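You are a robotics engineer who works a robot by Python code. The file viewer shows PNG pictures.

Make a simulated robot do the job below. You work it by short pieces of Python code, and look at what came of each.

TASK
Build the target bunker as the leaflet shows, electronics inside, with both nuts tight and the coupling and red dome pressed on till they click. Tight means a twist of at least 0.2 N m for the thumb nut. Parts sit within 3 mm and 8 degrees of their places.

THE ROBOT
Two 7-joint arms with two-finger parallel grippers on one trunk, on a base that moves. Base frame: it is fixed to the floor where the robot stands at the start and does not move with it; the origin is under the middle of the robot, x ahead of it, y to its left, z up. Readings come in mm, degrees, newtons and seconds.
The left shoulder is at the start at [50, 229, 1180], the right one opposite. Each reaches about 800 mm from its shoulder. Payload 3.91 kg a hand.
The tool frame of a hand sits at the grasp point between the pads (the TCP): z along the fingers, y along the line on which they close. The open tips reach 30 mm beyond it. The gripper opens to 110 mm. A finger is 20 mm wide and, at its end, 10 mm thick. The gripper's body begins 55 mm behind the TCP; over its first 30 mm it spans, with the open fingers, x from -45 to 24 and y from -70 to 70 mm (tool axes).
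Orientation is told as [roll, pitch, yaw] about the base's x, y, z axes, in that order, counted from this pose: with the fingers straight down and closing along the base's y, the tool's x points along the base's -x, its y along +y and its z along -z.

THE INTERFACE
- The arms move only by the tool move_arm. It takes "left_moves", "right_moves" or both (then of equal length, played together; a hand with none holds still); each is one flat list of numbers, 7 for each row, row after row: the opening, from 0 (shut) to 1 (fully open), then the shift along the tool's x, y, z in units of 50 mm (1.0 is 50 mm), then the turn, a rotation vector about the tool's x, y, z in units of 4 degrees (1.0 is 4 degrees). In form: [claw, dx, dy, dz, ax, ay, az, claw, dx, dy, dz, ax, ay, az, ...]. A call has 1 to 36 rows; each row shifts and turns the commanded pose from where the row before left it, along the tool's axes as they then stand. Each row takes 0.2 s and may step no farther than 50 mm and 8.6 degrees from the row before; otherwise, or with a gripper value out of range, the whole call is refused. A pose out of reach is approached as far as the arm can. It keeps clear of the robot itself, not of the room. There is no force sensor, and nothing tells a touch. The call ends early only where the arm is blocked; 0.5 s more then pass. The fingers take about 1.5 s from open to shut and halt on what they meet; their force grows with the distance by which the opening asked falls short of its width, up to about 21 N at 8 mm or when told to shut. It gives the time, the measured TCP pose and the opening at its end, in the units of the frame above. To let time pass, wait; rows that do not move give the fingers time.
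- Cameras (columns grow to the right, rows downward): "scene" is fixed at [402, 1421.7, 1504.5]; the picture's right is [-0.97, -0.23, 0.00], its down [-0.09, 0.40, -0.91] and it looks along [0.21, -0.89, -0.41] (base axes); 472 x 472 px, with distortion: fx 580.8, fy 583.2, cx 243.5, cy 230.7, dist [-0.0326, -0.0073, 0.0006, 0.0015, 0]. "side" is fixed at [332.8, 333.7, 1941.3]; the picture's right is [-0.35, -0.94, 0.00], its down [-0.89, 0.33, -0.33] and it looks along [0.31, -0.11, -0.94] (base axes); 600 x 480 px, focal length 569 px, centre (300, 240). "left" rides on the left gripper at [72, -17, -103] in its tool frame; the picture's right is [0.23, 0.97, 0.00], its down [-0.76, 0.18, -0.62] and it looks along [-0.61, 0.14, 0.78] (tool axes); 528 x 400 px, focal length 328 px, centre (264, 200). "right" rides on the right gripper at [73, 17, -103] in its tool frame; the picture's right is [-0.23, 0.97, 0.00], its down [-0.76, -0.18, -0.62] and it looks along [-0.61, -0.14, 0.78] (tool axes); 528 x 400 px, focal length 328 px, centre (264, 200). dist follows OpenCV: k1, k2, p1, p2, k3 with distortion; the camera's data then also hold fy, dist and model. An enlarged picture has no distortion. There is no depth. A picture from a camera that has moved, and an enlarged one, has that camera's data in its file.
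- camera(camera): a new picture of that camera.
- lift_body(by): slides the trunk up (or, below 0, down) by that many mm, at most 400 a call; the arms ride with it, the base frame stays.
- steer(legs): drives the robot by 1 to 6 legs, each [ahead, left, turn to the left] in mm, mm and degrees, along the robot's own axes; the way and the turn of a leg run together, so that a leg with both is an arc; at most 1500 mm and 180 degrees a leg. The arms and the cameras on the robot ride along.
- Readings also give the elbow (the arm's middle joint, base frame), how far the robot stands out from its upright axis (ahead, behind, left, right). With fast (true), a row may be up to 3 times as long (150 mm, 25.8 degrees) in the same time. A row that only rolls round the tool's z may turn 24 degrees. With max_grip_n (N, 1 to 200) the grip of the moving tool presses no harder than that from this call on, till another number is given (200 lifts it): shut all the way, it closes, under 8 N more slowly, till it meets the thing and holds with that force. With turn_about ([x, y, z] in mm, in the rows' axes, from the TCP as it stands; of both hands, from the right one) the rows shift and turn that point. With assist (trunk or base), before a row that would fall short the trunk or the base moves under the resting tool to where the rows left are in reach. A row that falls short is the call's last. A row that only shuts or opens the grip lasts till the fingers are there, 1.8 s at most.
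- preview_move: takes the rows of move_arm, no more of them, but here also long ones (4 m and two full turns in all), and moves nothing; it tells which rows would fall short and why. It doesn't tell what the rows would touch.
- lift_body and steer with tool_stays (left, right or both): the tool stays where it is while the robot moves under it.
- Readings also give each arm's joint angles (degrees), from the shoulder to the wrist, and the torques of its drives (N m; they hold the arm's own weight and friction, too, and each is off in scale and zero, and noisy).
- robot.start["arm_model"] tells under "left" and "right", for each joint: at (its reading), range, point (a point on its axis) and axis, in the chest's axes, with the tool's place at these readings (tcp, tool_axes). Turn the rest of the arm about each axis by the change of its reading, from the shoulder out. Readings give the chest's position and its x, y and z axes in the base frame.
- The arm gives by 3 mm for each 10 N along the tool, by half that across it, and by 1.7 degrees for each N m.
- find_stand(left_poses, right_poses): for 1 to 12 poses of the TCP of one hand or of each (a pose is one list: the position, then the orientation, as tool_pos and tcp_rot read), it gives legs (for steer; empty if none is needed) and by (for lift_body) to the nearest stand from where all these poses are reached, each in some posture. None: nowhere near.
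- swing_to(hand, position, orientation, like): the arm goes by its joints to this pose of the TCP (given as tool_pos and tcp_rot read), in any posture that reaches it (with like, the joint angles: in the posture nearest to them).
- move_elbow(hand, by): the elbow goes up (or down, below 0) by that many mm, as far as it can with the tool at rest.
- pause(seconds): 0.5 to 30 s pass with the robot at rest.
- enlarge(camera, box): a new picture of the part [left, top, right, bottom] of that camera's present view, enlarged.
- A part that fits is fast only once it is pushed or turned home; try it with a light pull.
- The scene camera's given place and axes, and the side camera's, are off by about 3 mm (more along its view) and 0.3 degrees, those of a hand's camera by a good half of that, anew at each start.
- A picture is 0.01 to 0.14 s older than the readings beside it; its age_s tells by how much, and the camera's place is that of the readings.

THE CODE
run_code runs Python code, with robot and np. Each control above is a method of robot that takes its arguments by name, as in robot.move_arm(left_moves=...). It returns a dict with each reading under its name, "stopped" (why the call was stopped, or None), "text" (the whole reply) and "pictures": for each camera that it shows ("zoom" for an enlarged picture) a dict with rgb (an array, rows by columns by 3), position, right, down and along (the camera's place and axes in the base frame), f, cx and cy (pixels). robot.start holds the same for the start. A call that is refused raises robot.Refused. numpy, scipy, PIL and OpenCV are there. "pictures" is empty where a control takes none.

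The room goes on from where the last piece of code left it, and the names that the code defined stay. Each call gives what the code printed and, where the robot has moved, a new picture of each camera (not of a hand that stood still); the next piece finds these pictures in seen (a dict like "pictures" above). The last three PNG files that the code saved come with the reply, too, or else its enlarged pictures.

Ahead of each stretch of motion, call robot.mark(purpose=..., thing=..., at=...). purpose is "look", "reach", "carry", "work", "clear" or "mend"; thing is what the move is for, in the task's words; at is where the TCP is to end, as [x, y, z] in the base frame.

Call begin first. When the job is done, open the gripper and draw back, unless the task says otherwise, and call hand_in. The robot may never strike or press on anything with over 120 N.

Request:
begin()

```text
The code runs in /workdir/runs/start0.
time: 0.0
left_tool_pos: [325.5, 259.6, 1201.5]
left_tcp_rot: [0.0, 0.0, 0.0]
left_grip_width: 110.0
left_joint angles: [-13.1, 127.2, 41.3, 118.1, -47.1, 91.4, -133.3]
left_joint torques: [5.06, 8.18, 4.79, -5.34, -0.03, 0.01, -0.03]
left_elbow: [108.2, 464.7, 1369.4]
right_tool_pos: [407.9, -90.3, 1137.3]
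right_tcp_rot: [0.0, 0.1, -0.1]
right_grip_width: 109.9
right_joint angles: [132.6, 26.9, -114.7, 103.2, -54.0, 80.3, -115.1]
right_joint torques: [11.13, 0.18, 5.73, -3.11, 0.22, -0.03, 0.1]
right_elbow: [265.1, -353.7, 1367.9]
trunk travel left (down, up): [-400.0, 103.0]
robot x, y, heading: [2.2, -0.7, 0.2]
stands out: [452.0, 295.0, 541.0, 419.0]
chest position: [-0.4, -1.0, 1179.8]
chest axes: [[1.0, 0.0, 0.0], [0.0, 1.0, 0.0], [0.0, 0.0, 1.0]]
at 0 s; pictures: scene, right, left, side
```

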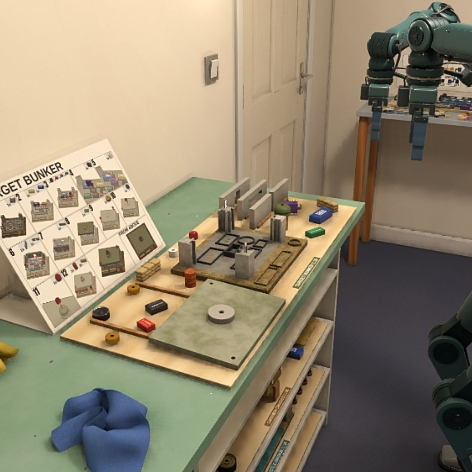

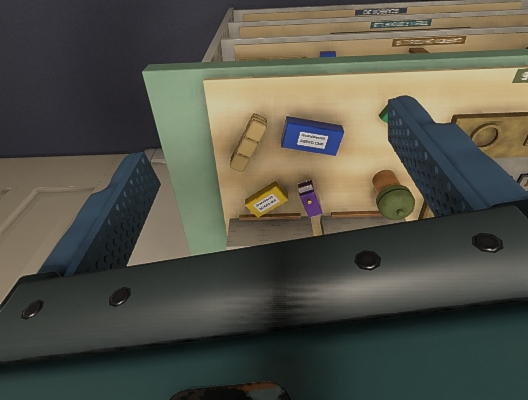

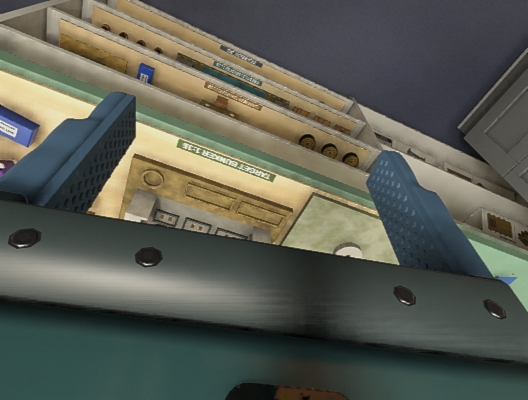

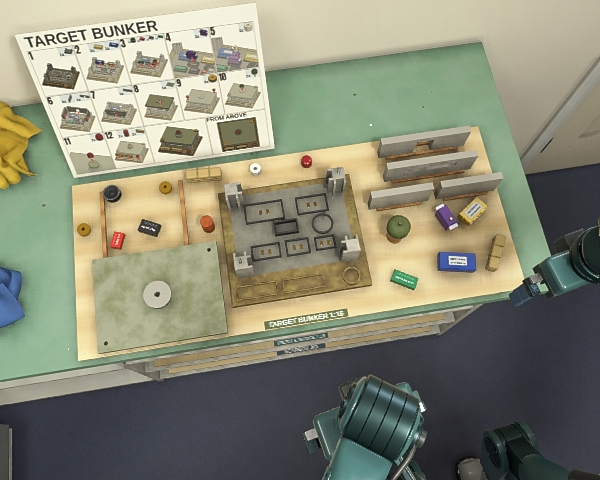

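```python
from PIL import Image
import cv2, json
def sv(rgb,name):
    Image.fromarray(np.asarray(rgb).astype(np.uint8)).save(name)
def zoom(cam,box,name=None):
    r=robot.enlarge(camera=cam,box=box)
    p=r['pictures']['zoom']
    if name: sv(p['rgb'],name)
    return p
p=zoom('side',[10,0,280,180],'a.png')
print(p['rgb'].shape,{k:v for k,v in p.items() if k!='rgb'})
print(robot.start.keys())
print(robot.start['arm_model'])
for k,v in robot.start['pictures'].items(): print(k,{a:b for a,b in v.items() if a!='rgb'})
```

```text
(480, 600, 3) {'position': array([ 332.8,  333.7, 1941.3]), 'right': array([-0.3458, -0.9383,  0.    ]), 'down': array([-0.8857,  0.3264, -0.3301]), 'along': array([ 0.3098, -0.1142, -0.9439]), 'f': 1265.4, 'cx': 644.4, 'cy': 533.3, 'age_s': 0.09}
dict_keys(['stopped', 'text', 'time', 'left_tool_pos', 'left_tcp_rot', 'left_grip_width', 'left_joint angles', 'left_joint torques', 'left_elbow', 'right_tool_pos', 'right_tcp_rot', 'right_grip_width', 'right_joint angles', 'right_joint torques', 'right_elbow', 'trunk travel left (down, up)', 'robot x, y, heading', 'stands out', 'chest position', 'chest axes', 'pictures', 'arm_model'])
{'left': {'at': [-13.08, 127.23, 41.31, 118.13, -47.07, 91.35, -133.28], 'range': [[-66.0, 170.0], [-23.0, 147.0], [-147.0, 147.0], [2.0, 144.0], [-164.0, 164.0], [-115.0, 115.0], [-172.0, 172.0]], 'point': [[50.0, 164.6, 0.0], [50.0, 229.0, 0.0], [62.7, 303.0, 54.8], [109.5, 467.8, 189.5], [185.7, 408.3, 205.4], [325.6, 259.8, 210.3], [325.6, 259.8, 155.3]], 'axis': [[0.0, -1.0, 0.0], [0.974, 0.0, -0.2263], [-0.1369, -0.7962, -0.5894], [0.5076, 0.4545, -0.732], [-0.6856, 0.7276, -0.0237], [0.7278, 0.6858, 0.0001], [-0.0001, 0.0, 1.0]], 'slides': [False, False, False, False, False, False, False], 'tcp': [325.6, 259.8, 20.3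], 'tool_axes': [[-1.0, -0.0002, -0.0001], [-0.0002, 1.0, 0.0], [0.0001, 0.0, -1.0]]}, 'right': {'at': [132.55, 26.89, -114.72, 103.23, -53.99, 80.34, -115.11], 'range': [[-66.0, 170.0], [-23.0, 147.0], [-147.0, 147.0], [2.0, 144.0], [-164.0, 164.0], [-115.0, 115.0], [-172.0, 172.0]], 'point': [[50.0, -164.6, 0.0], [50.0, -229.0, 0.0], [111.1, -271.1, 56.1], [265.4, -353.0, 186.4], [321.1, -272.5, 181.9], [406.7, -90.5, 147.7], [406.8, -90.5, 92.7]], 'axis': [[0.0, -1.0, 0.0], [0.6762, 0.0, -0.7367], [0.657, -0.4523, 0.6031], [-0.4749, 0.3729, 0.7971], [0.4196, 0.8921, -0.1674], [-0.905, 0.4255, -0.0007], [0.0008, 0.0001, -1.0]], 'slides': [False, False, False, False, False, False, False], 'tcp': [406.9, -90.4, -42.3], 'tool_axes': [[-1.0, 0.0013, -0.0008], [0.0013, 1.0, 0.0001], [0.0008, 0.0001, -1.0]]}}
scene {'position': array([ 402. , 1421.7, 1504.5]), 'right': array([-0.9731, -0.2302,  0.    ]), 'down': array([-0.0949,  0.4012, -0.9111]), 'along': array([ 0.2097, -0.8866, -0.4122]), 'f': 580.8, 'cx': 243.5, 'cy': 230.7, 'fy': 583.2, 'dist': array([-0.0326, -0.0073,  0.0006,  0.0015,  0.    ]), 'model': 'radial', 'age_s': 0.064}
right {'position': array([ 334.1,  -73.1, 1241.6]), 'right': array([2.296e-01, 9.733e-01, 8.000e-04]), 'down': array([ 0.7601, -0.1798,  0.6244]), 'along': array([ 0.6079, -0.1428, -0.7811]), 'f': 327.8, 'cx': 264.0, 'cy': 200.0, 'age_s': 0.018}
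left {'position': array([ 253.8,  242.7, 1302.8]), 'right': array([-2.274e-01,  9.738e-01,  1.000e-04]), 'down': array([0.762 , 0.1779, 0.6227]), 'along': array([ 0.6063,  0.1418, -0.7825]), 'f': 327.8, 'cx': 264.0, 'cy': 200.0, 'age_s': 0.034}
side {'position': array([ 332.8,  333.7, 1941.3]), 'right': array([-0.3458, -0.9383,  0.    ]), 'down': array([-0.8857,  0.3264, -0.3301]), 'along': array([ 0.3098, -0.1142, -0.9439]), 'f': 569.4, 'cx': 300.0, 'cy': 240.0, 'age_s': 0.09}
at 0 s; pictures: a.png
```

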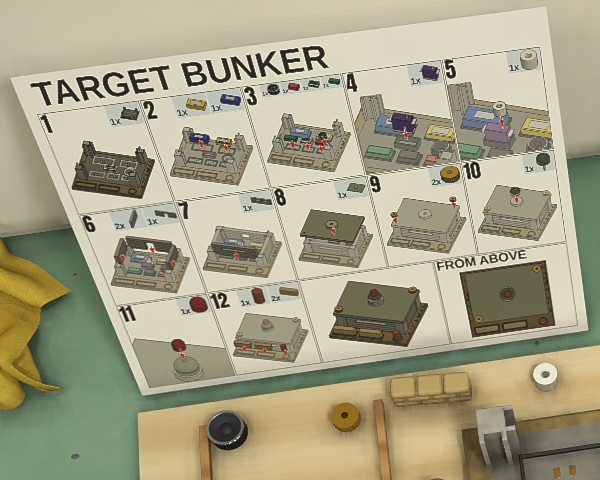

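```python
zoom('side',[25,30,125,110],'a.png');zoom('side',[105,25,205,105],'b.png');zoom('side',[165,15,265,95],'c.png')
```

```text
at 0 s; pictures: a.png, b.png, c.png
```

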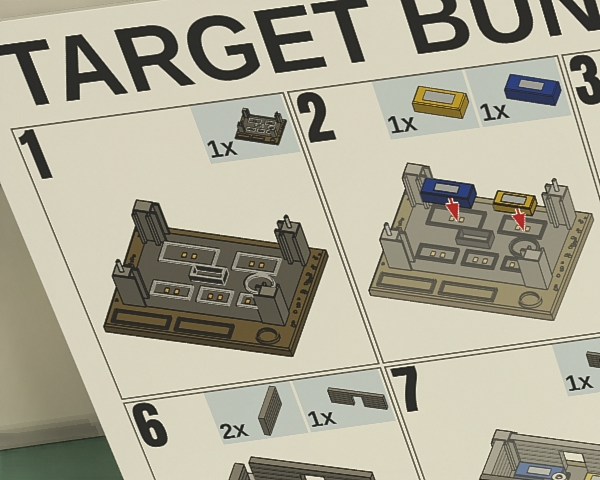

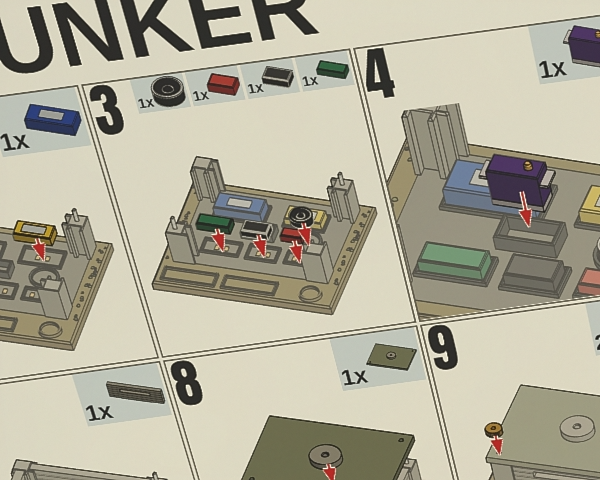

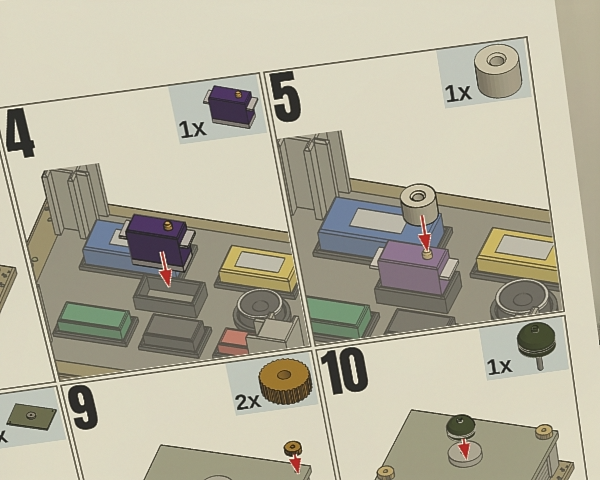

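```python
zoom('side',[42,80,142,160],'a.png');zoom('side',[120,65,220,145],'b.png');zoom('side',[175,70,275,150],'c.png')
```

```text
at 0 s; pictures: a.png, b.png, c.png
```

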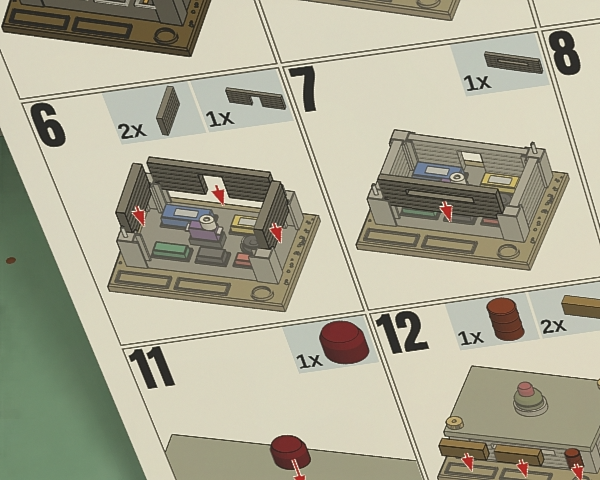

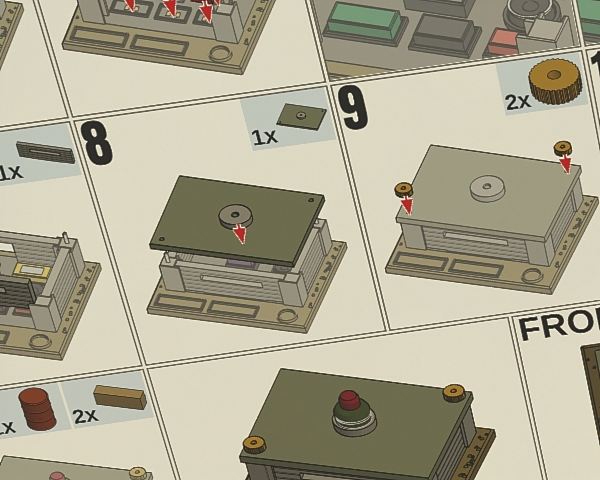

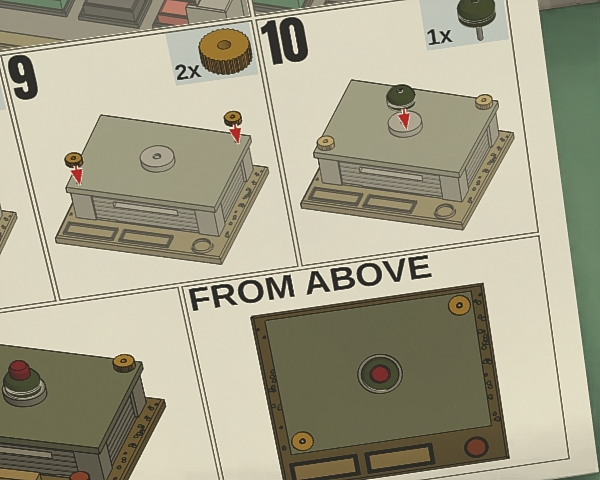

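```python
zoom('side',[55,110,155,190],'a.png');zoom('side',[140,100,240,180],'b.png');zoom('side',[205,150,385,320],'c.png')
```

```text
at 0 s; pictures: a.png, b.png, c.png
```

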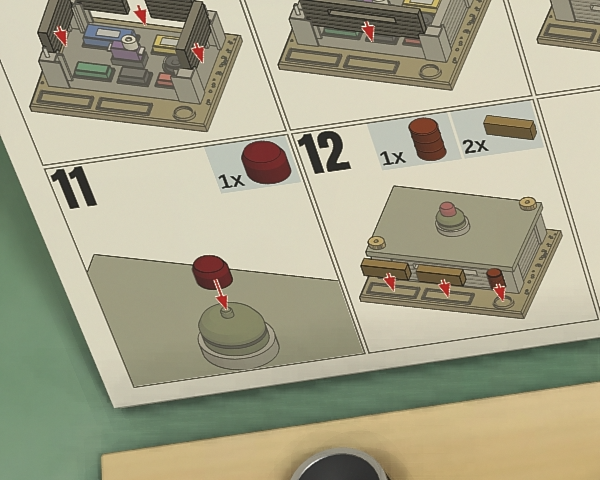

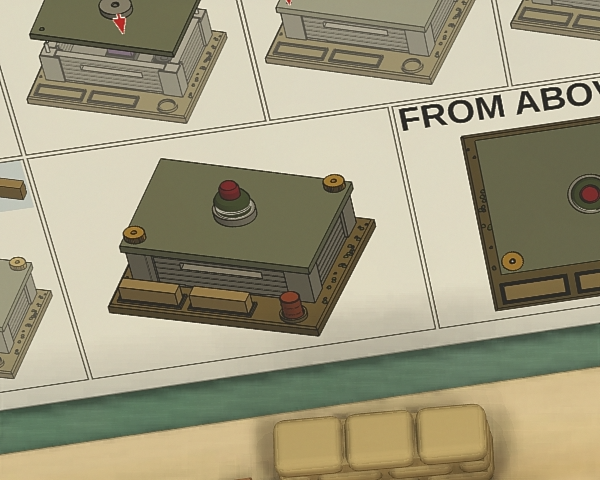

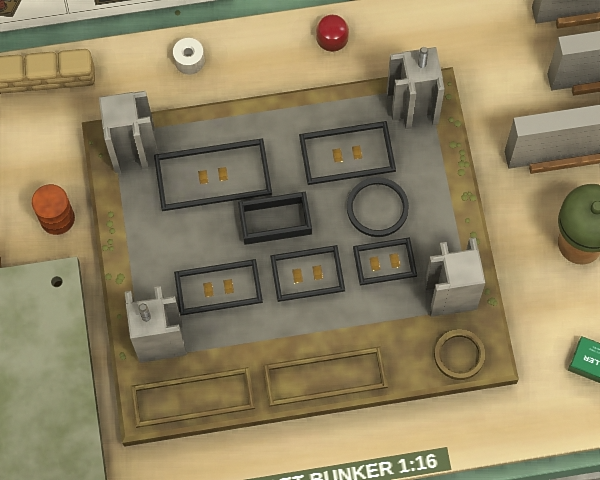

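```python
zoom('side',[60,150,260,370],'a.png');zoom('side',[355,120,535,300],'b.png');zoom('scene',[130,170,350,330],'c.png')
```

```text
at 0 s; pictures: a.png, b.png, c.png
```

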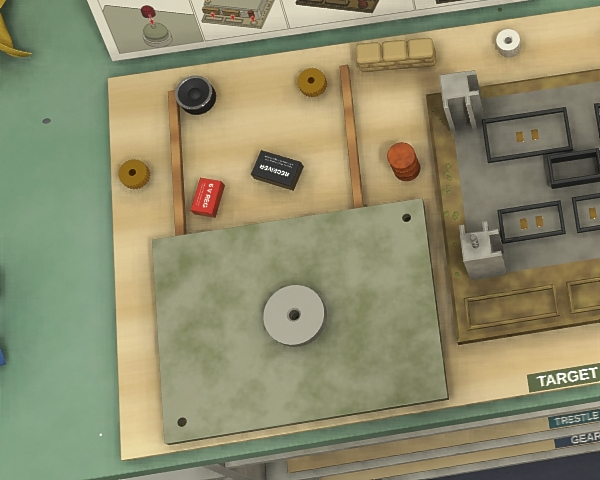

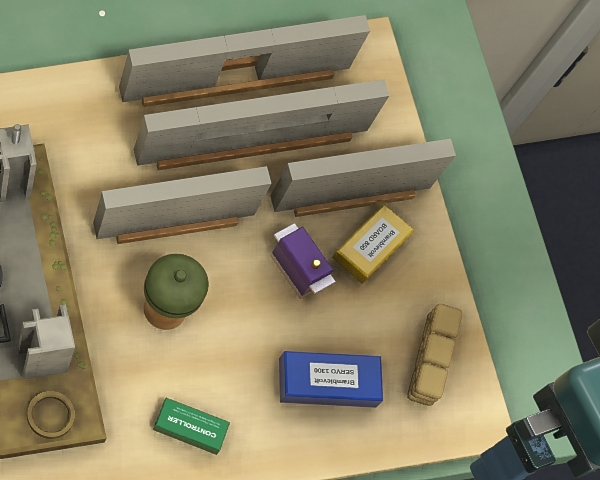

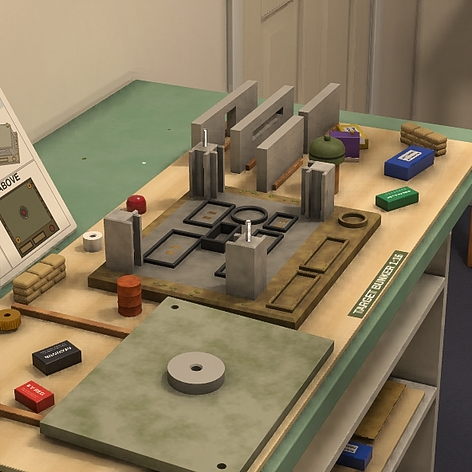

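```python
zoom('scene',[170,195,270,295],'a.png');zoom('scene',[210,165,310,265],'b.png');zoom('scene',[260,175,350,265],'c.png')
```

```text
at 0 s; pictures: a.png, b.png, c.png
```

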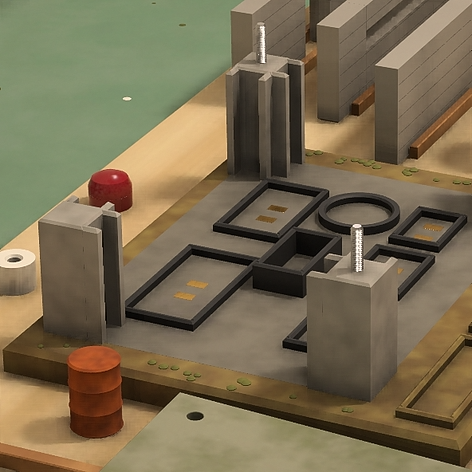

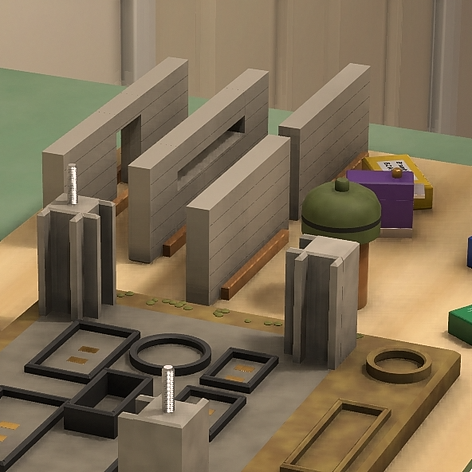

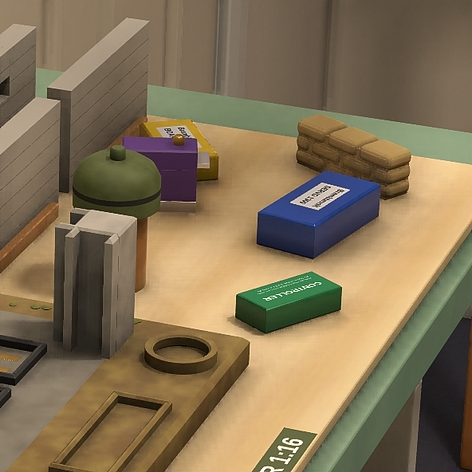

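```python
zoom('scene',[80,250,180,350],'a.png');zoom('scene',[140,265,290,385],'b.png');zoom('scene',[0,140,170,330],'c.png')
```

```text
at 0 s; pictures: a.png, b.png, c.png
```

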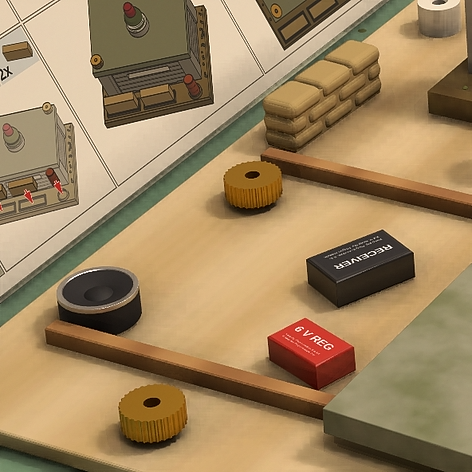

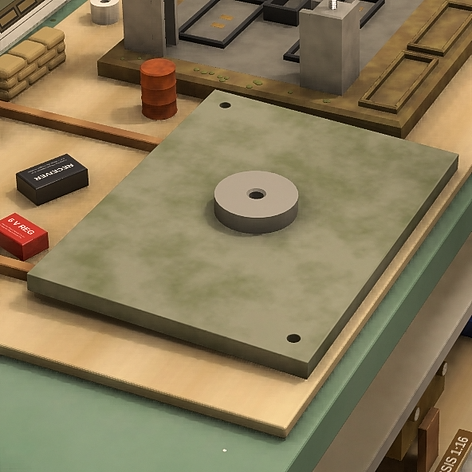

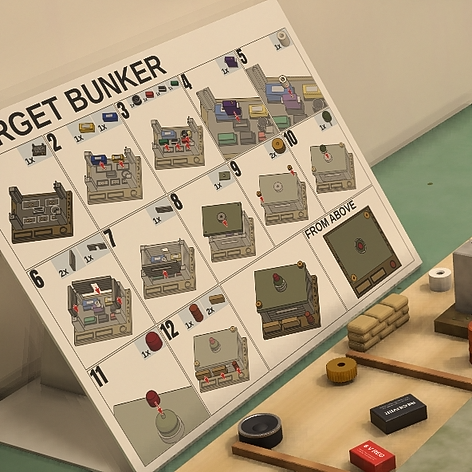

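```python
import os
from scipy.spatial.transform import Rotation as Rot
from scipy.optimize import least_squares
np.set_printoptions(precision=2,suppress=True,linewidth=160)
def camR(p): return np.array([p['right'],p['down'],p['along']],float)
def proj(p,X):
    X=np.asarray(X,float); q=(X-p['position'])@camR(p).T
    return np.stack([p['f']*q[...,0]/q[...,2]+p['cx'],p.get('fy',p['f'])*q[...,1]/q[...,2]+p['cy']],-1)
def ray(p,uv):
    d=np.array([(uv[0]-p['cx'])/p['f'],(uv[1]-p['cy'])/p.get('fy',p['f']),1.0])@camR(p)
    return d/np.linalg.norm(d)
def onz(p,uv,z):
    d=ray(p,uv); return p['position']+d*(z-p['position'][2])/d[2]
def tri(obs):
    A=np.zeros((3,3));b=np.zeros(3)
    for p,uv in obs:
        d=ray(p,uv);M=np.eye(3)-np.outer(d,d);A+=M;b+=M@p['position']
    X=np.linalg.solve(A,b)
    return X,[float(np.linalg.norm(np.cross(X-p['position'],ray(p,uv)))) for p,uv in obs]
for box in ([200,160,300,240],[300,160,400,240]):
    p=zoom('side',box); print(p['rgb'].shape,p['f'],p['cx'],p['cy'])
for box in ([170,195,248,273],[210,165,288,243]):
    p=zoom('scene',box); print(p['rgb'].shape,{k:v for k,v in p.items() if k!='rgb'})
p=zoom('right',[200,100,288,166.67]); print(p['rgb'].shape,{k:v for k,v in p.items() if k!='rgb'})
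print(os.getcwd(), os.listdir('.'))
```

```text
(480, 600, 3) 3416.6 600.0 480.0
(480, 600, 3) 3416.6 0.0 480.0
(472, 472, 3) {'position': array([ 402. , 1421.7, 1504.5]), 'right': array([-0.97, -0.23,  0.  ]), 'down': array([-0.09,  0.4 , -0.91]), 'along': array([ 0.21, -0.89, -0.41]), 'f': 3508.7, 'cx': 444.6, 'cy': 216.1, 'age_s': 0.064}
(472, 472, 3) {'position': array([ 402. , 1421.7, 1504.5]), 'right': array([-0.97, -0.23,  0.  ]), 'down': array([-0.09,  0.4 , -0.91]), 'along': array([ 0.21, -0.89, -0.41]), 'f': 3512.5, 'cx': 202.9, 'cy': 396.8, 'age_s': 0.064}
(400, 528, 3) {'position': array([ 334.1,  -73.1, 1241.6]), 'right': array([0.23, 0.97, 0.  ]), 'down': array([ 0.76, -0.18,  0.62]), 'along': array([ 0.61, -0.14, -0.78]), 'f': 1966.0, 'cx': 383.9, 'cy': 599.7, 'age_s': 0.018}
/workdir/runs/start0 ['now.json', '.link', '.new', 'a.png', '.mark', 'c.png', '.shown', 'printed.txt', 'pics', 'b.png']
at 0 s; pictures: 023_zoom.png, 024_zoom.png, 025_zoom.png
```

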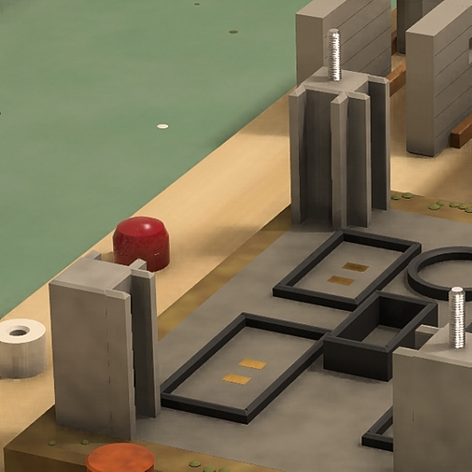

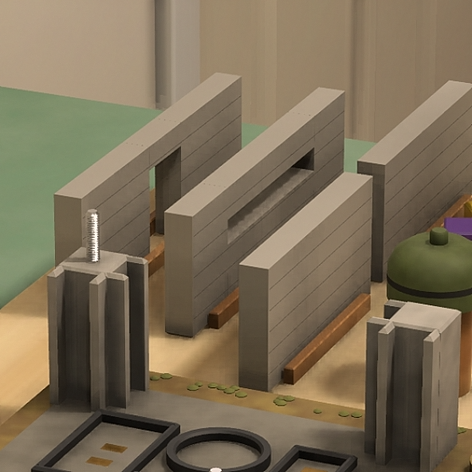

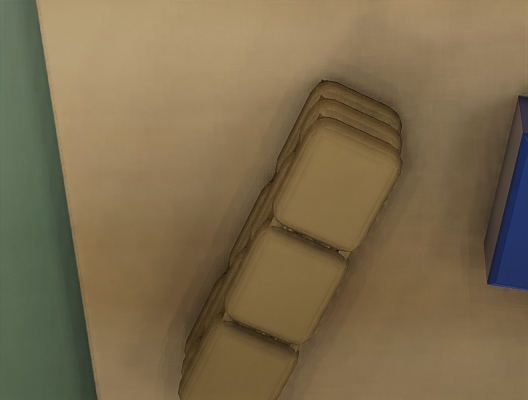

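```python
from PIL import ImageDraw
SZ={'side':(600,480),'scene':(472,472),'left':(528,400),'right':(528,400)}
BASEP={'side':(569.4,300,240),'scene':(582,243.5,230.7),'left':(327.8,264,200),'right':(327.8,264,200)}
def mosaic(cam,box,k=6.0):
    W,H=SZ[cam]; f0,cx0,cy0=BASEP[cam]
    tw,th=W/k,H/k
    ov=2 if cam!='scene' else 6
    l,t,r,b=box
    nx=max(1,int(np.ceil((r-l-ov)/(tw-ov))));ny=max(1,int(np.ceil((b-t-ov)/(th-ov))))
    F=f0*k; CX=(cx0-l)*k; CY=(cy0-t)*k
    OW,OH=int((r-l)*k),int((b-t)*k)
    out=np.zeros((OH,OW,3),np.uint8)
    for j in range(ny):
        for i in range(nx):
            x0=l+i*(tw-ov); y0=t+j*(th-ov)
            x0=min(max(x0,0),W-tw); y0=min(max(y0,0),H-th)
            p=robot.enlarge(camera=cam,box=[x0,y0,x0+tw,y0+th])['pictures']['zoom']
            s=F/p['f']
            M=np.array([[s,0,CX-s*p['cx']+0.5*s-0.5],[0,s,CY-s*p['cy']+0.5*s-0.5]])
            im=cv2.warpAffine(np.asarray(p['rgb']).astype(np.uint8),M,(OW,OH),flags=cv2.INTER_CUBIC,borderMode=cv2.BORDER_REPLICATE)
            m=np.zeros(p['rgb'].shape[:2],np.uint8); m[:,:]=1
            if i>0: m[:,:3]=0
            if j>0: m[:3,:]=0
            m=cv2.warpAffine(m,M,(OW,OH),flags=cv2.INTER_NEAREST)
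            out[m>0]=im[m>0]
    q={a:p[a] for a in ('position','right','down','along')}
    q.update(rgb=out,f=F,cx=CX,cy=CY,cam=cam)
    return q
def view(p,box,name,s=None,step=None,lines=None,pts=None,gain=1.0,maxw=1100):
    im=np.asarray(p['rgb']).astype(np.uint8)
    if box is None: box=[0,0,im.shape[1],im.shape[0]]
    l,t,r,b=[int(round(v)) for v in box]
    if s is None: s=min(maxw/(r-l),maxw/(b-t))
    M=np.array([[s,0,-l*s+0.5*s-0.5],[0,s,-t*s+0.5*s-0.5]])
    if s<1: im=cv2.GaussianBlur(im,(0,0),0.4/s)
    c=cv2.warpAffine(im,M,(int((r-l)*s),int((b-t)*s)),flags=cv2.INTER_CUBIC)
    if gain!=1.0: c=(255*(c/255.0)**(1/gain)).astype(np.uint8)
    c=np.ascontiguousarray(c)
    def T(uv): return (int(round(((uv[0]-l)*s-0.5)*16)),int(round(((uv[1]-t)*s-0.5)*16)))
    if lines:
        for L in lines:
            col=(0,255,255)
            if isinstance(L,tuple): L,col=L
            uv=proj(p,np.array(L,float))
            if np.abs(uv).max()>1e5: continue
            for a,b_ in zip(uv[:-1],uv[1:]): cv2.line(c,T(a),T(b_),col,1,cv2.LINE_AA,4)
    if pts is not None:
        for uv in pts: cv2.circle(c,T(uv),40,(255,0,255),1,cv2.LINE_AA,4)
    if step is None:
        step=[x for x in (5,10,20,50,100,200,500) if x*s>=60][0]
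    if step:
        I=Image.fromarray(c);d=ImageDraw.Draw(I)
        for x in range(-(-l//step)*step,r,step):
            d.line([((x-l)*s,0),((x-l)*s,8)],fill=(255,255,0)); d.text(((x-l)*s+2,8),str(x),fill=(255,255,0),stroke_width=1,stroke_fill=(0,0,0))
        for y in range(-(-t//step)*step,b,step):
            d.line([(0,(y-t)*s),(8,(y-t)*s)],fill=(255,255,0)); d.text((10,(y-t)*s-4),str(y),fill=(255,255,0),stroke_width=1,stroke_fill=(0,0,0))
        c=np.array(I)
    sv(c,name); return c
S0=mosaic('side',[60,110,540,370])
C0=mosaic('scene',[50,165,380,400])
R0=mosaic('right',[190,70,528,250])
L0=mosaic('left',[100,130,400,270])
print(S0['rgb'].shape,C0['rgb'].shape,R0['rgb'].shape,L0['rgb'].shape)
view(S0,[900,300,1900,1200],'a.png',s=1)
view(C0,[650,0,1650,800],'b.png',s=1)
```

```text
(1560, 2880, 3) (1410, 1980, 3) (1080, 2028, 3) (840, 1800, 3)
at 0 s; pictures: a.png, b.png
```

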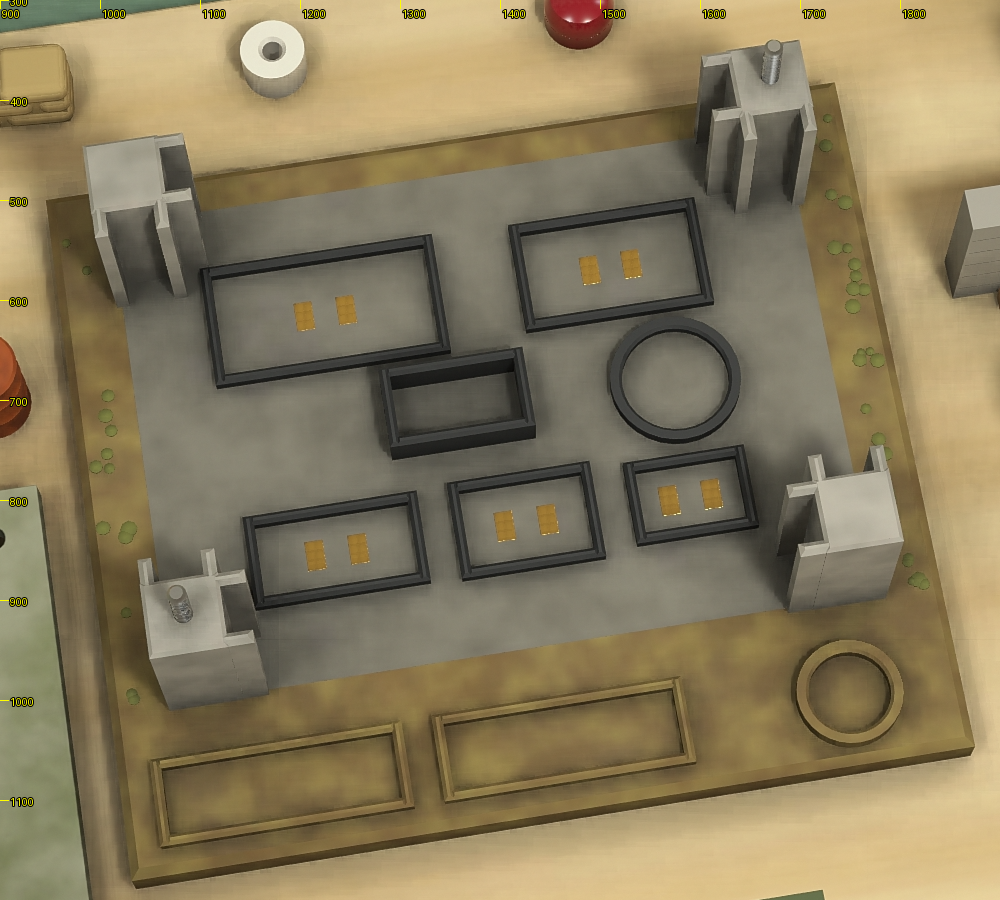

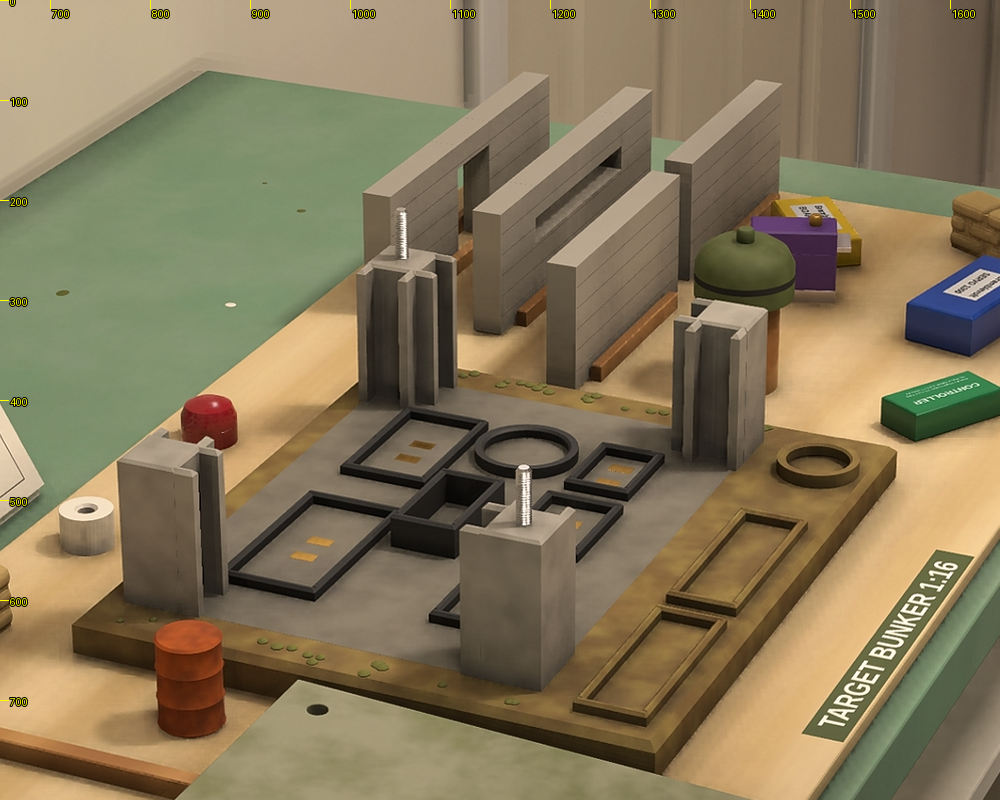

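```python
for n,a,b in [('FL',(947,500),(723,624)),('NL',(1032,1181),(1306,755)),('NR',(1874,1047),(1547,448)),('studA',(1078,893),(1173,467)),('studB',(1672,346),(1051,210)),('coupl',(1172,349),(737,509)),('pad1',(1204,616),(955,556)),('pad2',(1246,610),(971,541))]:
    print(n,*tri([(S0,a),(C0,b)]))
view(R0,None,'a.png',maxw=1400); view(L0,None,'b.png',maxw=1400); view(S0,[1800,50,2800,1100],'c.png',s=1)
```

```text
FL [831.1  327.23 883.1 ] [0.584263500313815, 0.584263500313527]
NL [598.33 372.62 883.14] [0.5833147744169818, 0.5833147744168331]
NR [547.45 107.44 885.99] [0.6216273483249046, 0.6216273483247657]
studA [655.87 329.65 968.8 ] [0.043349446265169816, 0.043349446265543844]
studB [762.84  97.18 968.89] [0.051201604679747055, 0.05120160467964284]
coupl [857.15 237.98 885.65] [0.5307906530892494, 0.5307906530890758]
pad1 [759.75 259.75 886.7 ] [0.5139184747006837, 0.513918474700786]
pad2 [757.12 245.94 886.7 ] [0.35861059662426875, 0.3586105966243394]
at 0 s; pictures: a.png, b.png, c.png
```

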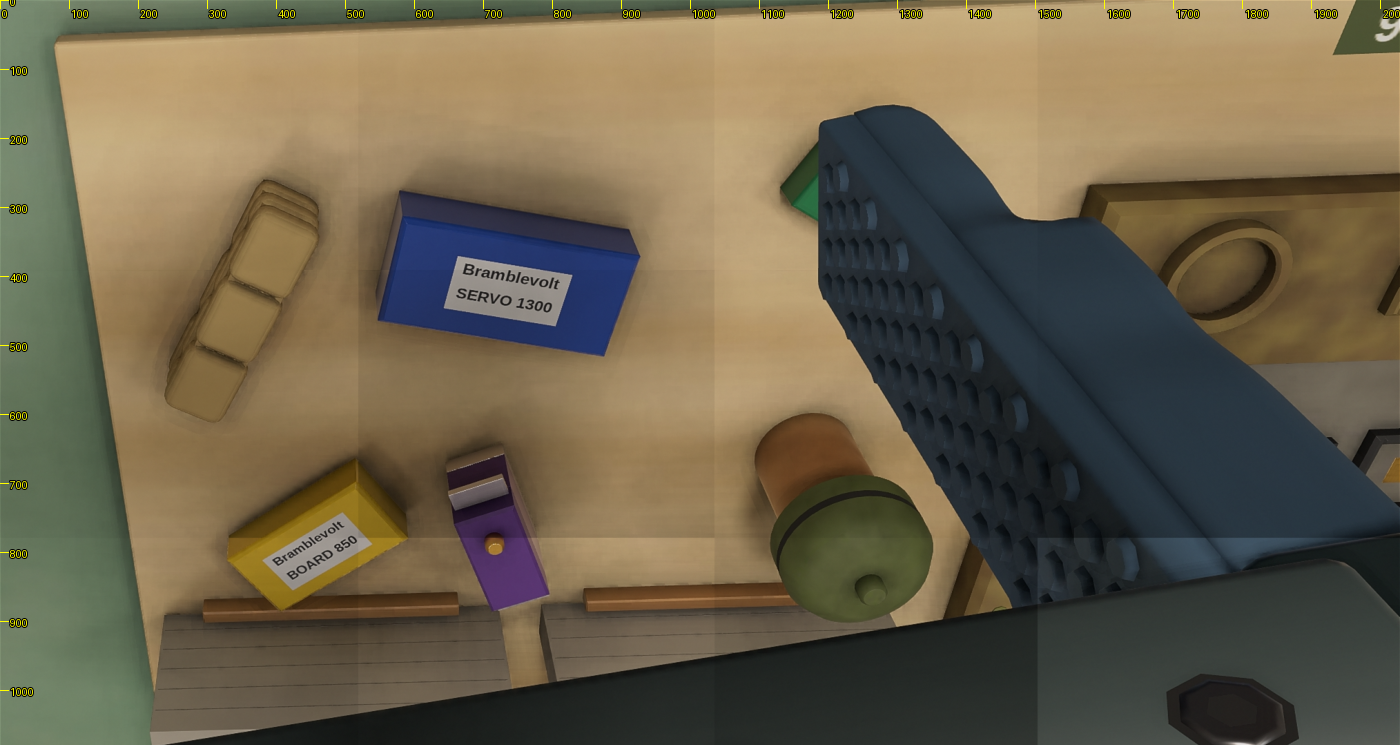

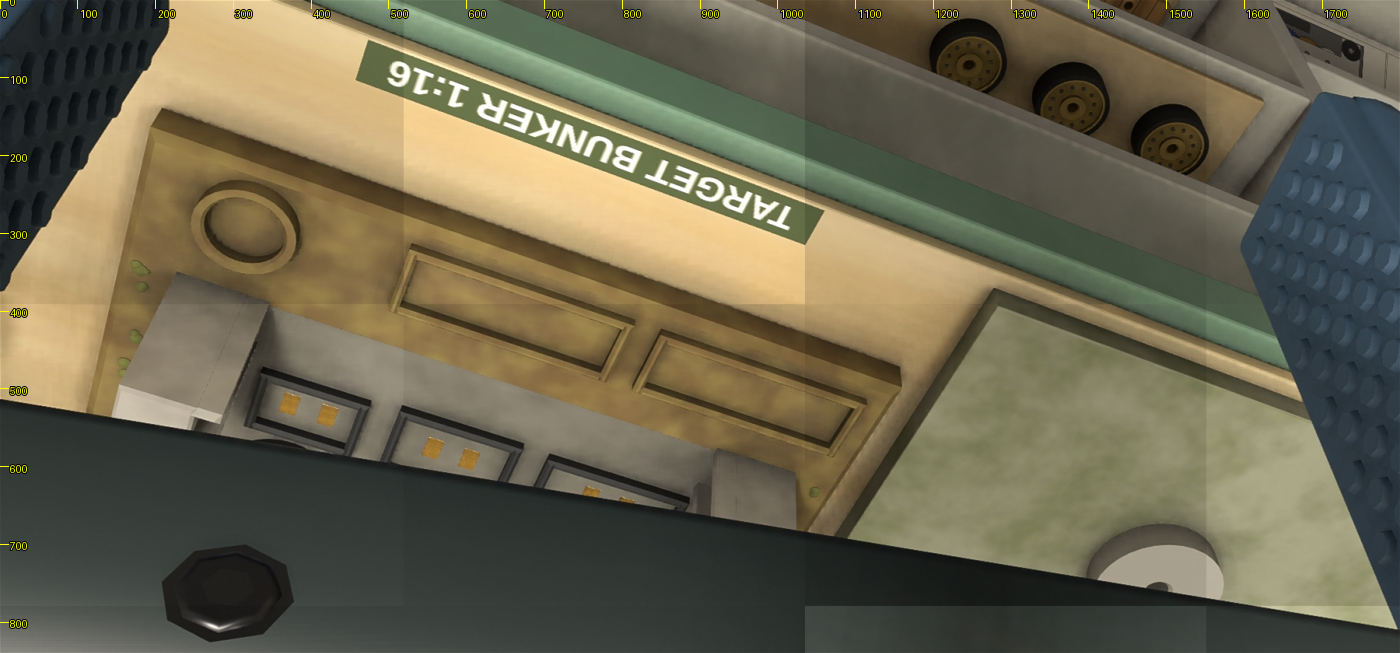

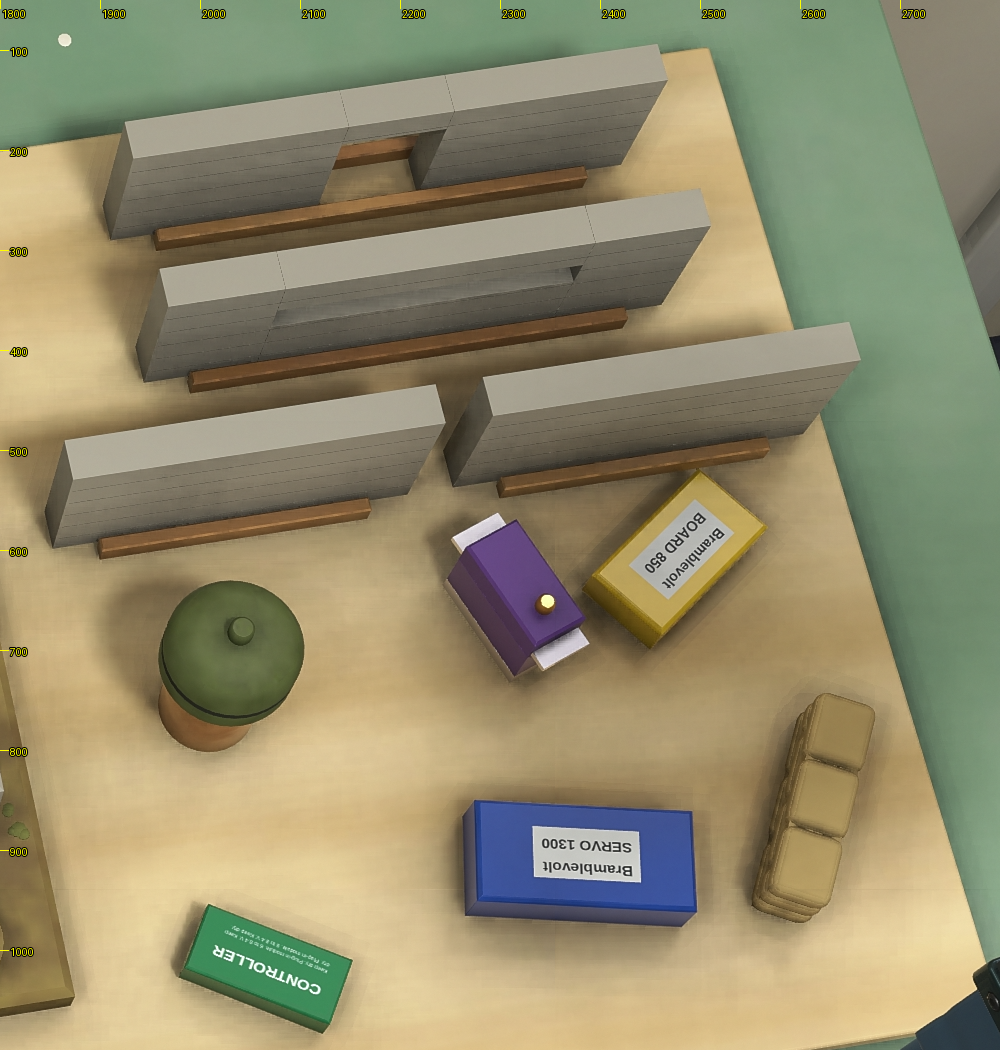

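```python
zoom('scene',[250,250,472,472],'a.png'); zoom('side',[280,280,600,480],'b.png'); view(S0,[0,300,1100,1560],'c.png',s=1)
P0=robot.start['pictures']
for uv in [(0,381),(250,340),(510,292),(483,42)]: print(uv,onz(P0['side'],uv,865))
print(robot.find_stand(left_poses=[[857,238,900,0,0,-11],[710,213,900,0,0,-11]],right_poses=[[830,-60,930,0,0,-11],[710,213,900,0,0,-11]]))
```

```text
(0, 381) [618.93 817.46 865.  ]
(250, 340) [531.13 361.11 865.  ]
(510, 292) [ 444.82 -141.93  865.  ]
(483, 42) [ 990.5  -353.35  865.  ]
{'stopped': None, 'text': 'legs: None\nby: None', 'legs': None, 'by': None, 'pictures': {}}
at 0 s; pictures: scene, side, a.png, b.png, c.png
```

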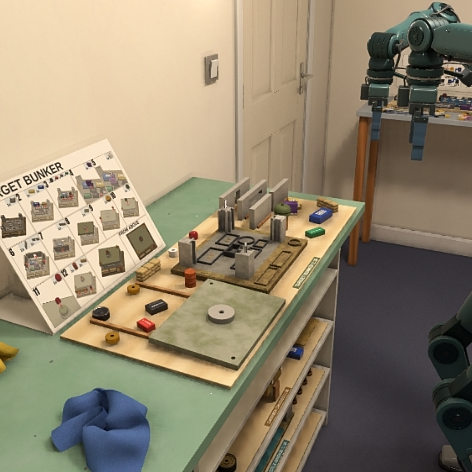

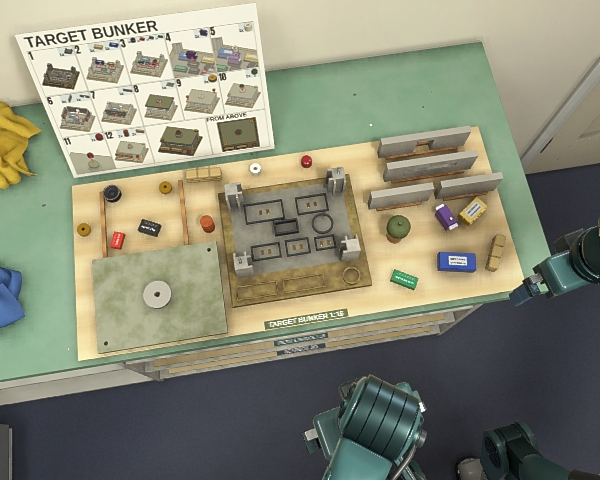

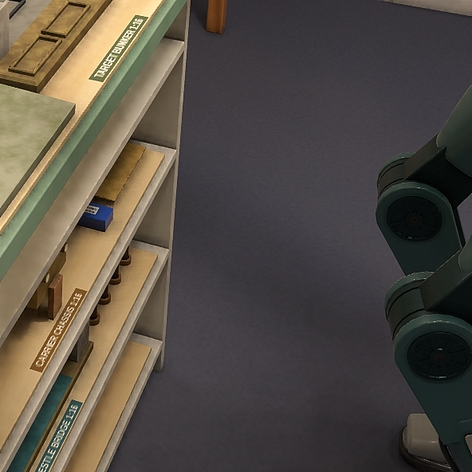

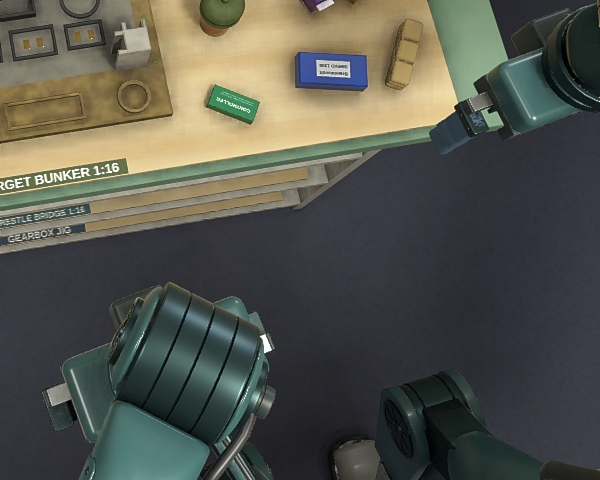

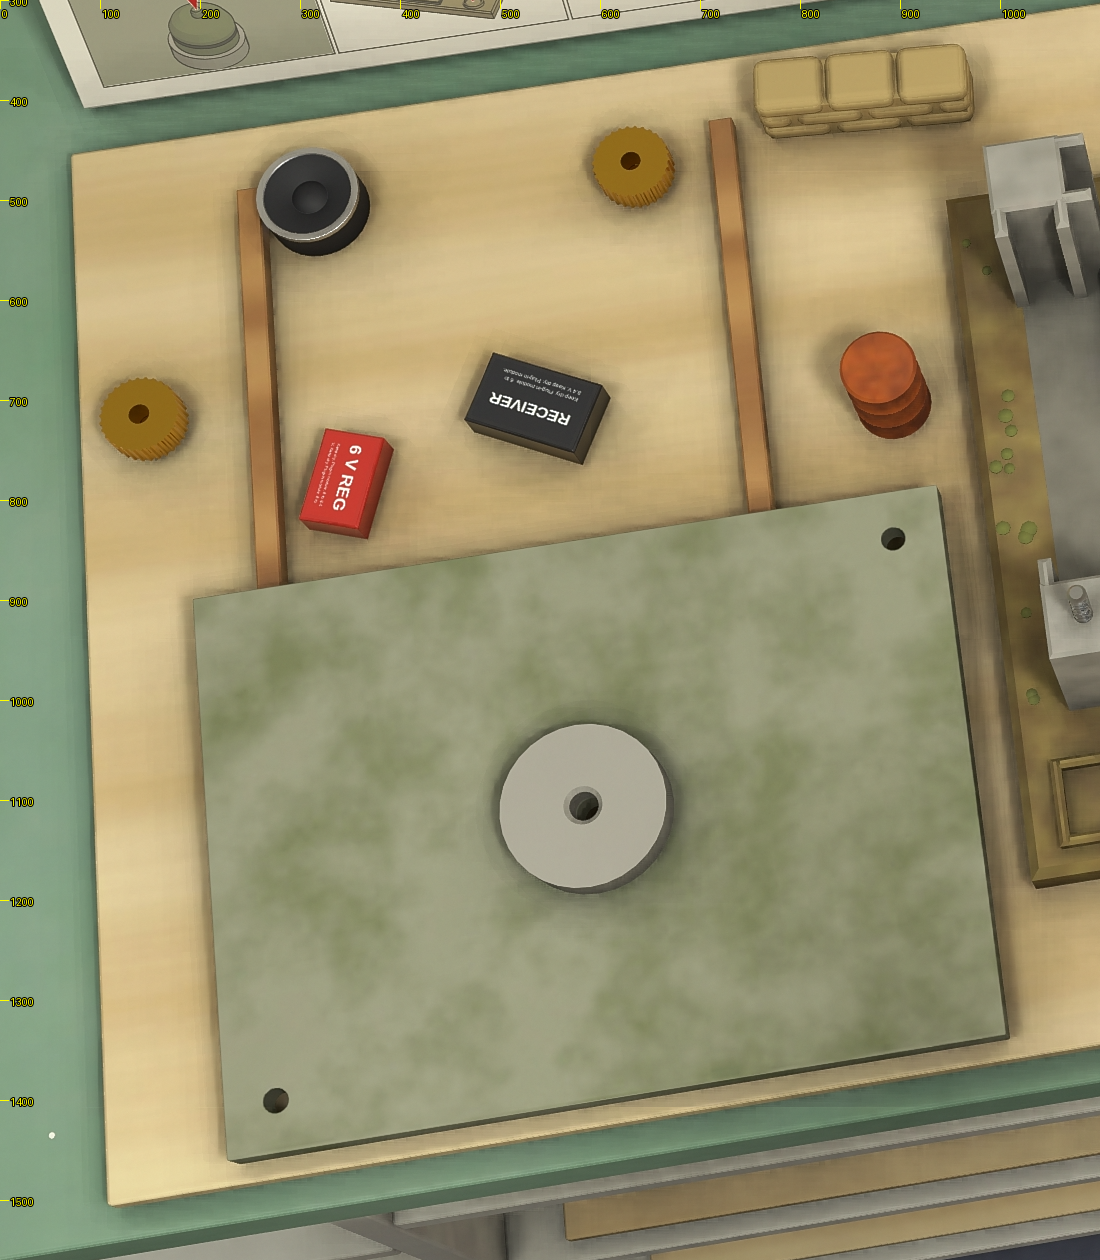

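```python
import time
zs=zoom('side',[420,380,545,480]); zc=zoom('scene',[372,290,472,390]); zc2=zoom('scene',[372,372,472,472])
view(zs,None,'a.png',s=1);view(zc,None,'b.png',s=1);view(zc2,None,'c.png',s=1)
for L,R in [([[857,238,900,0,0,-11]],None),(None,[[830,-60,930,0,0,-11]]),([[710,213,900,0,0,-11]],[[710,213,900,0,0,-11]]),(None,[[763,97,960,0,0,-11],[656,330,960,0,0,-11]])]:
    kw={}
    if L: kw['left_poses']=L
    if R: kw['right_poses']=R
    print(robot.find_stand(**kw)['text'])
```

```text
legs: [[225.0, 150.0, 0.0], [0.0, 0.0, -30.0]]
by: 0.0
legs: [[225.0, 150.0, 0.0], [0.0, 0.0, 30.0]]
by: 0.0
legs: [[225.0, 225.0, 0.0]]
by: -100.0
legs: [[225.0, 300.0, 0.0]]
by: 0.0
at 0 s; pictures: scene, side, a.png, b.png, c.png
```

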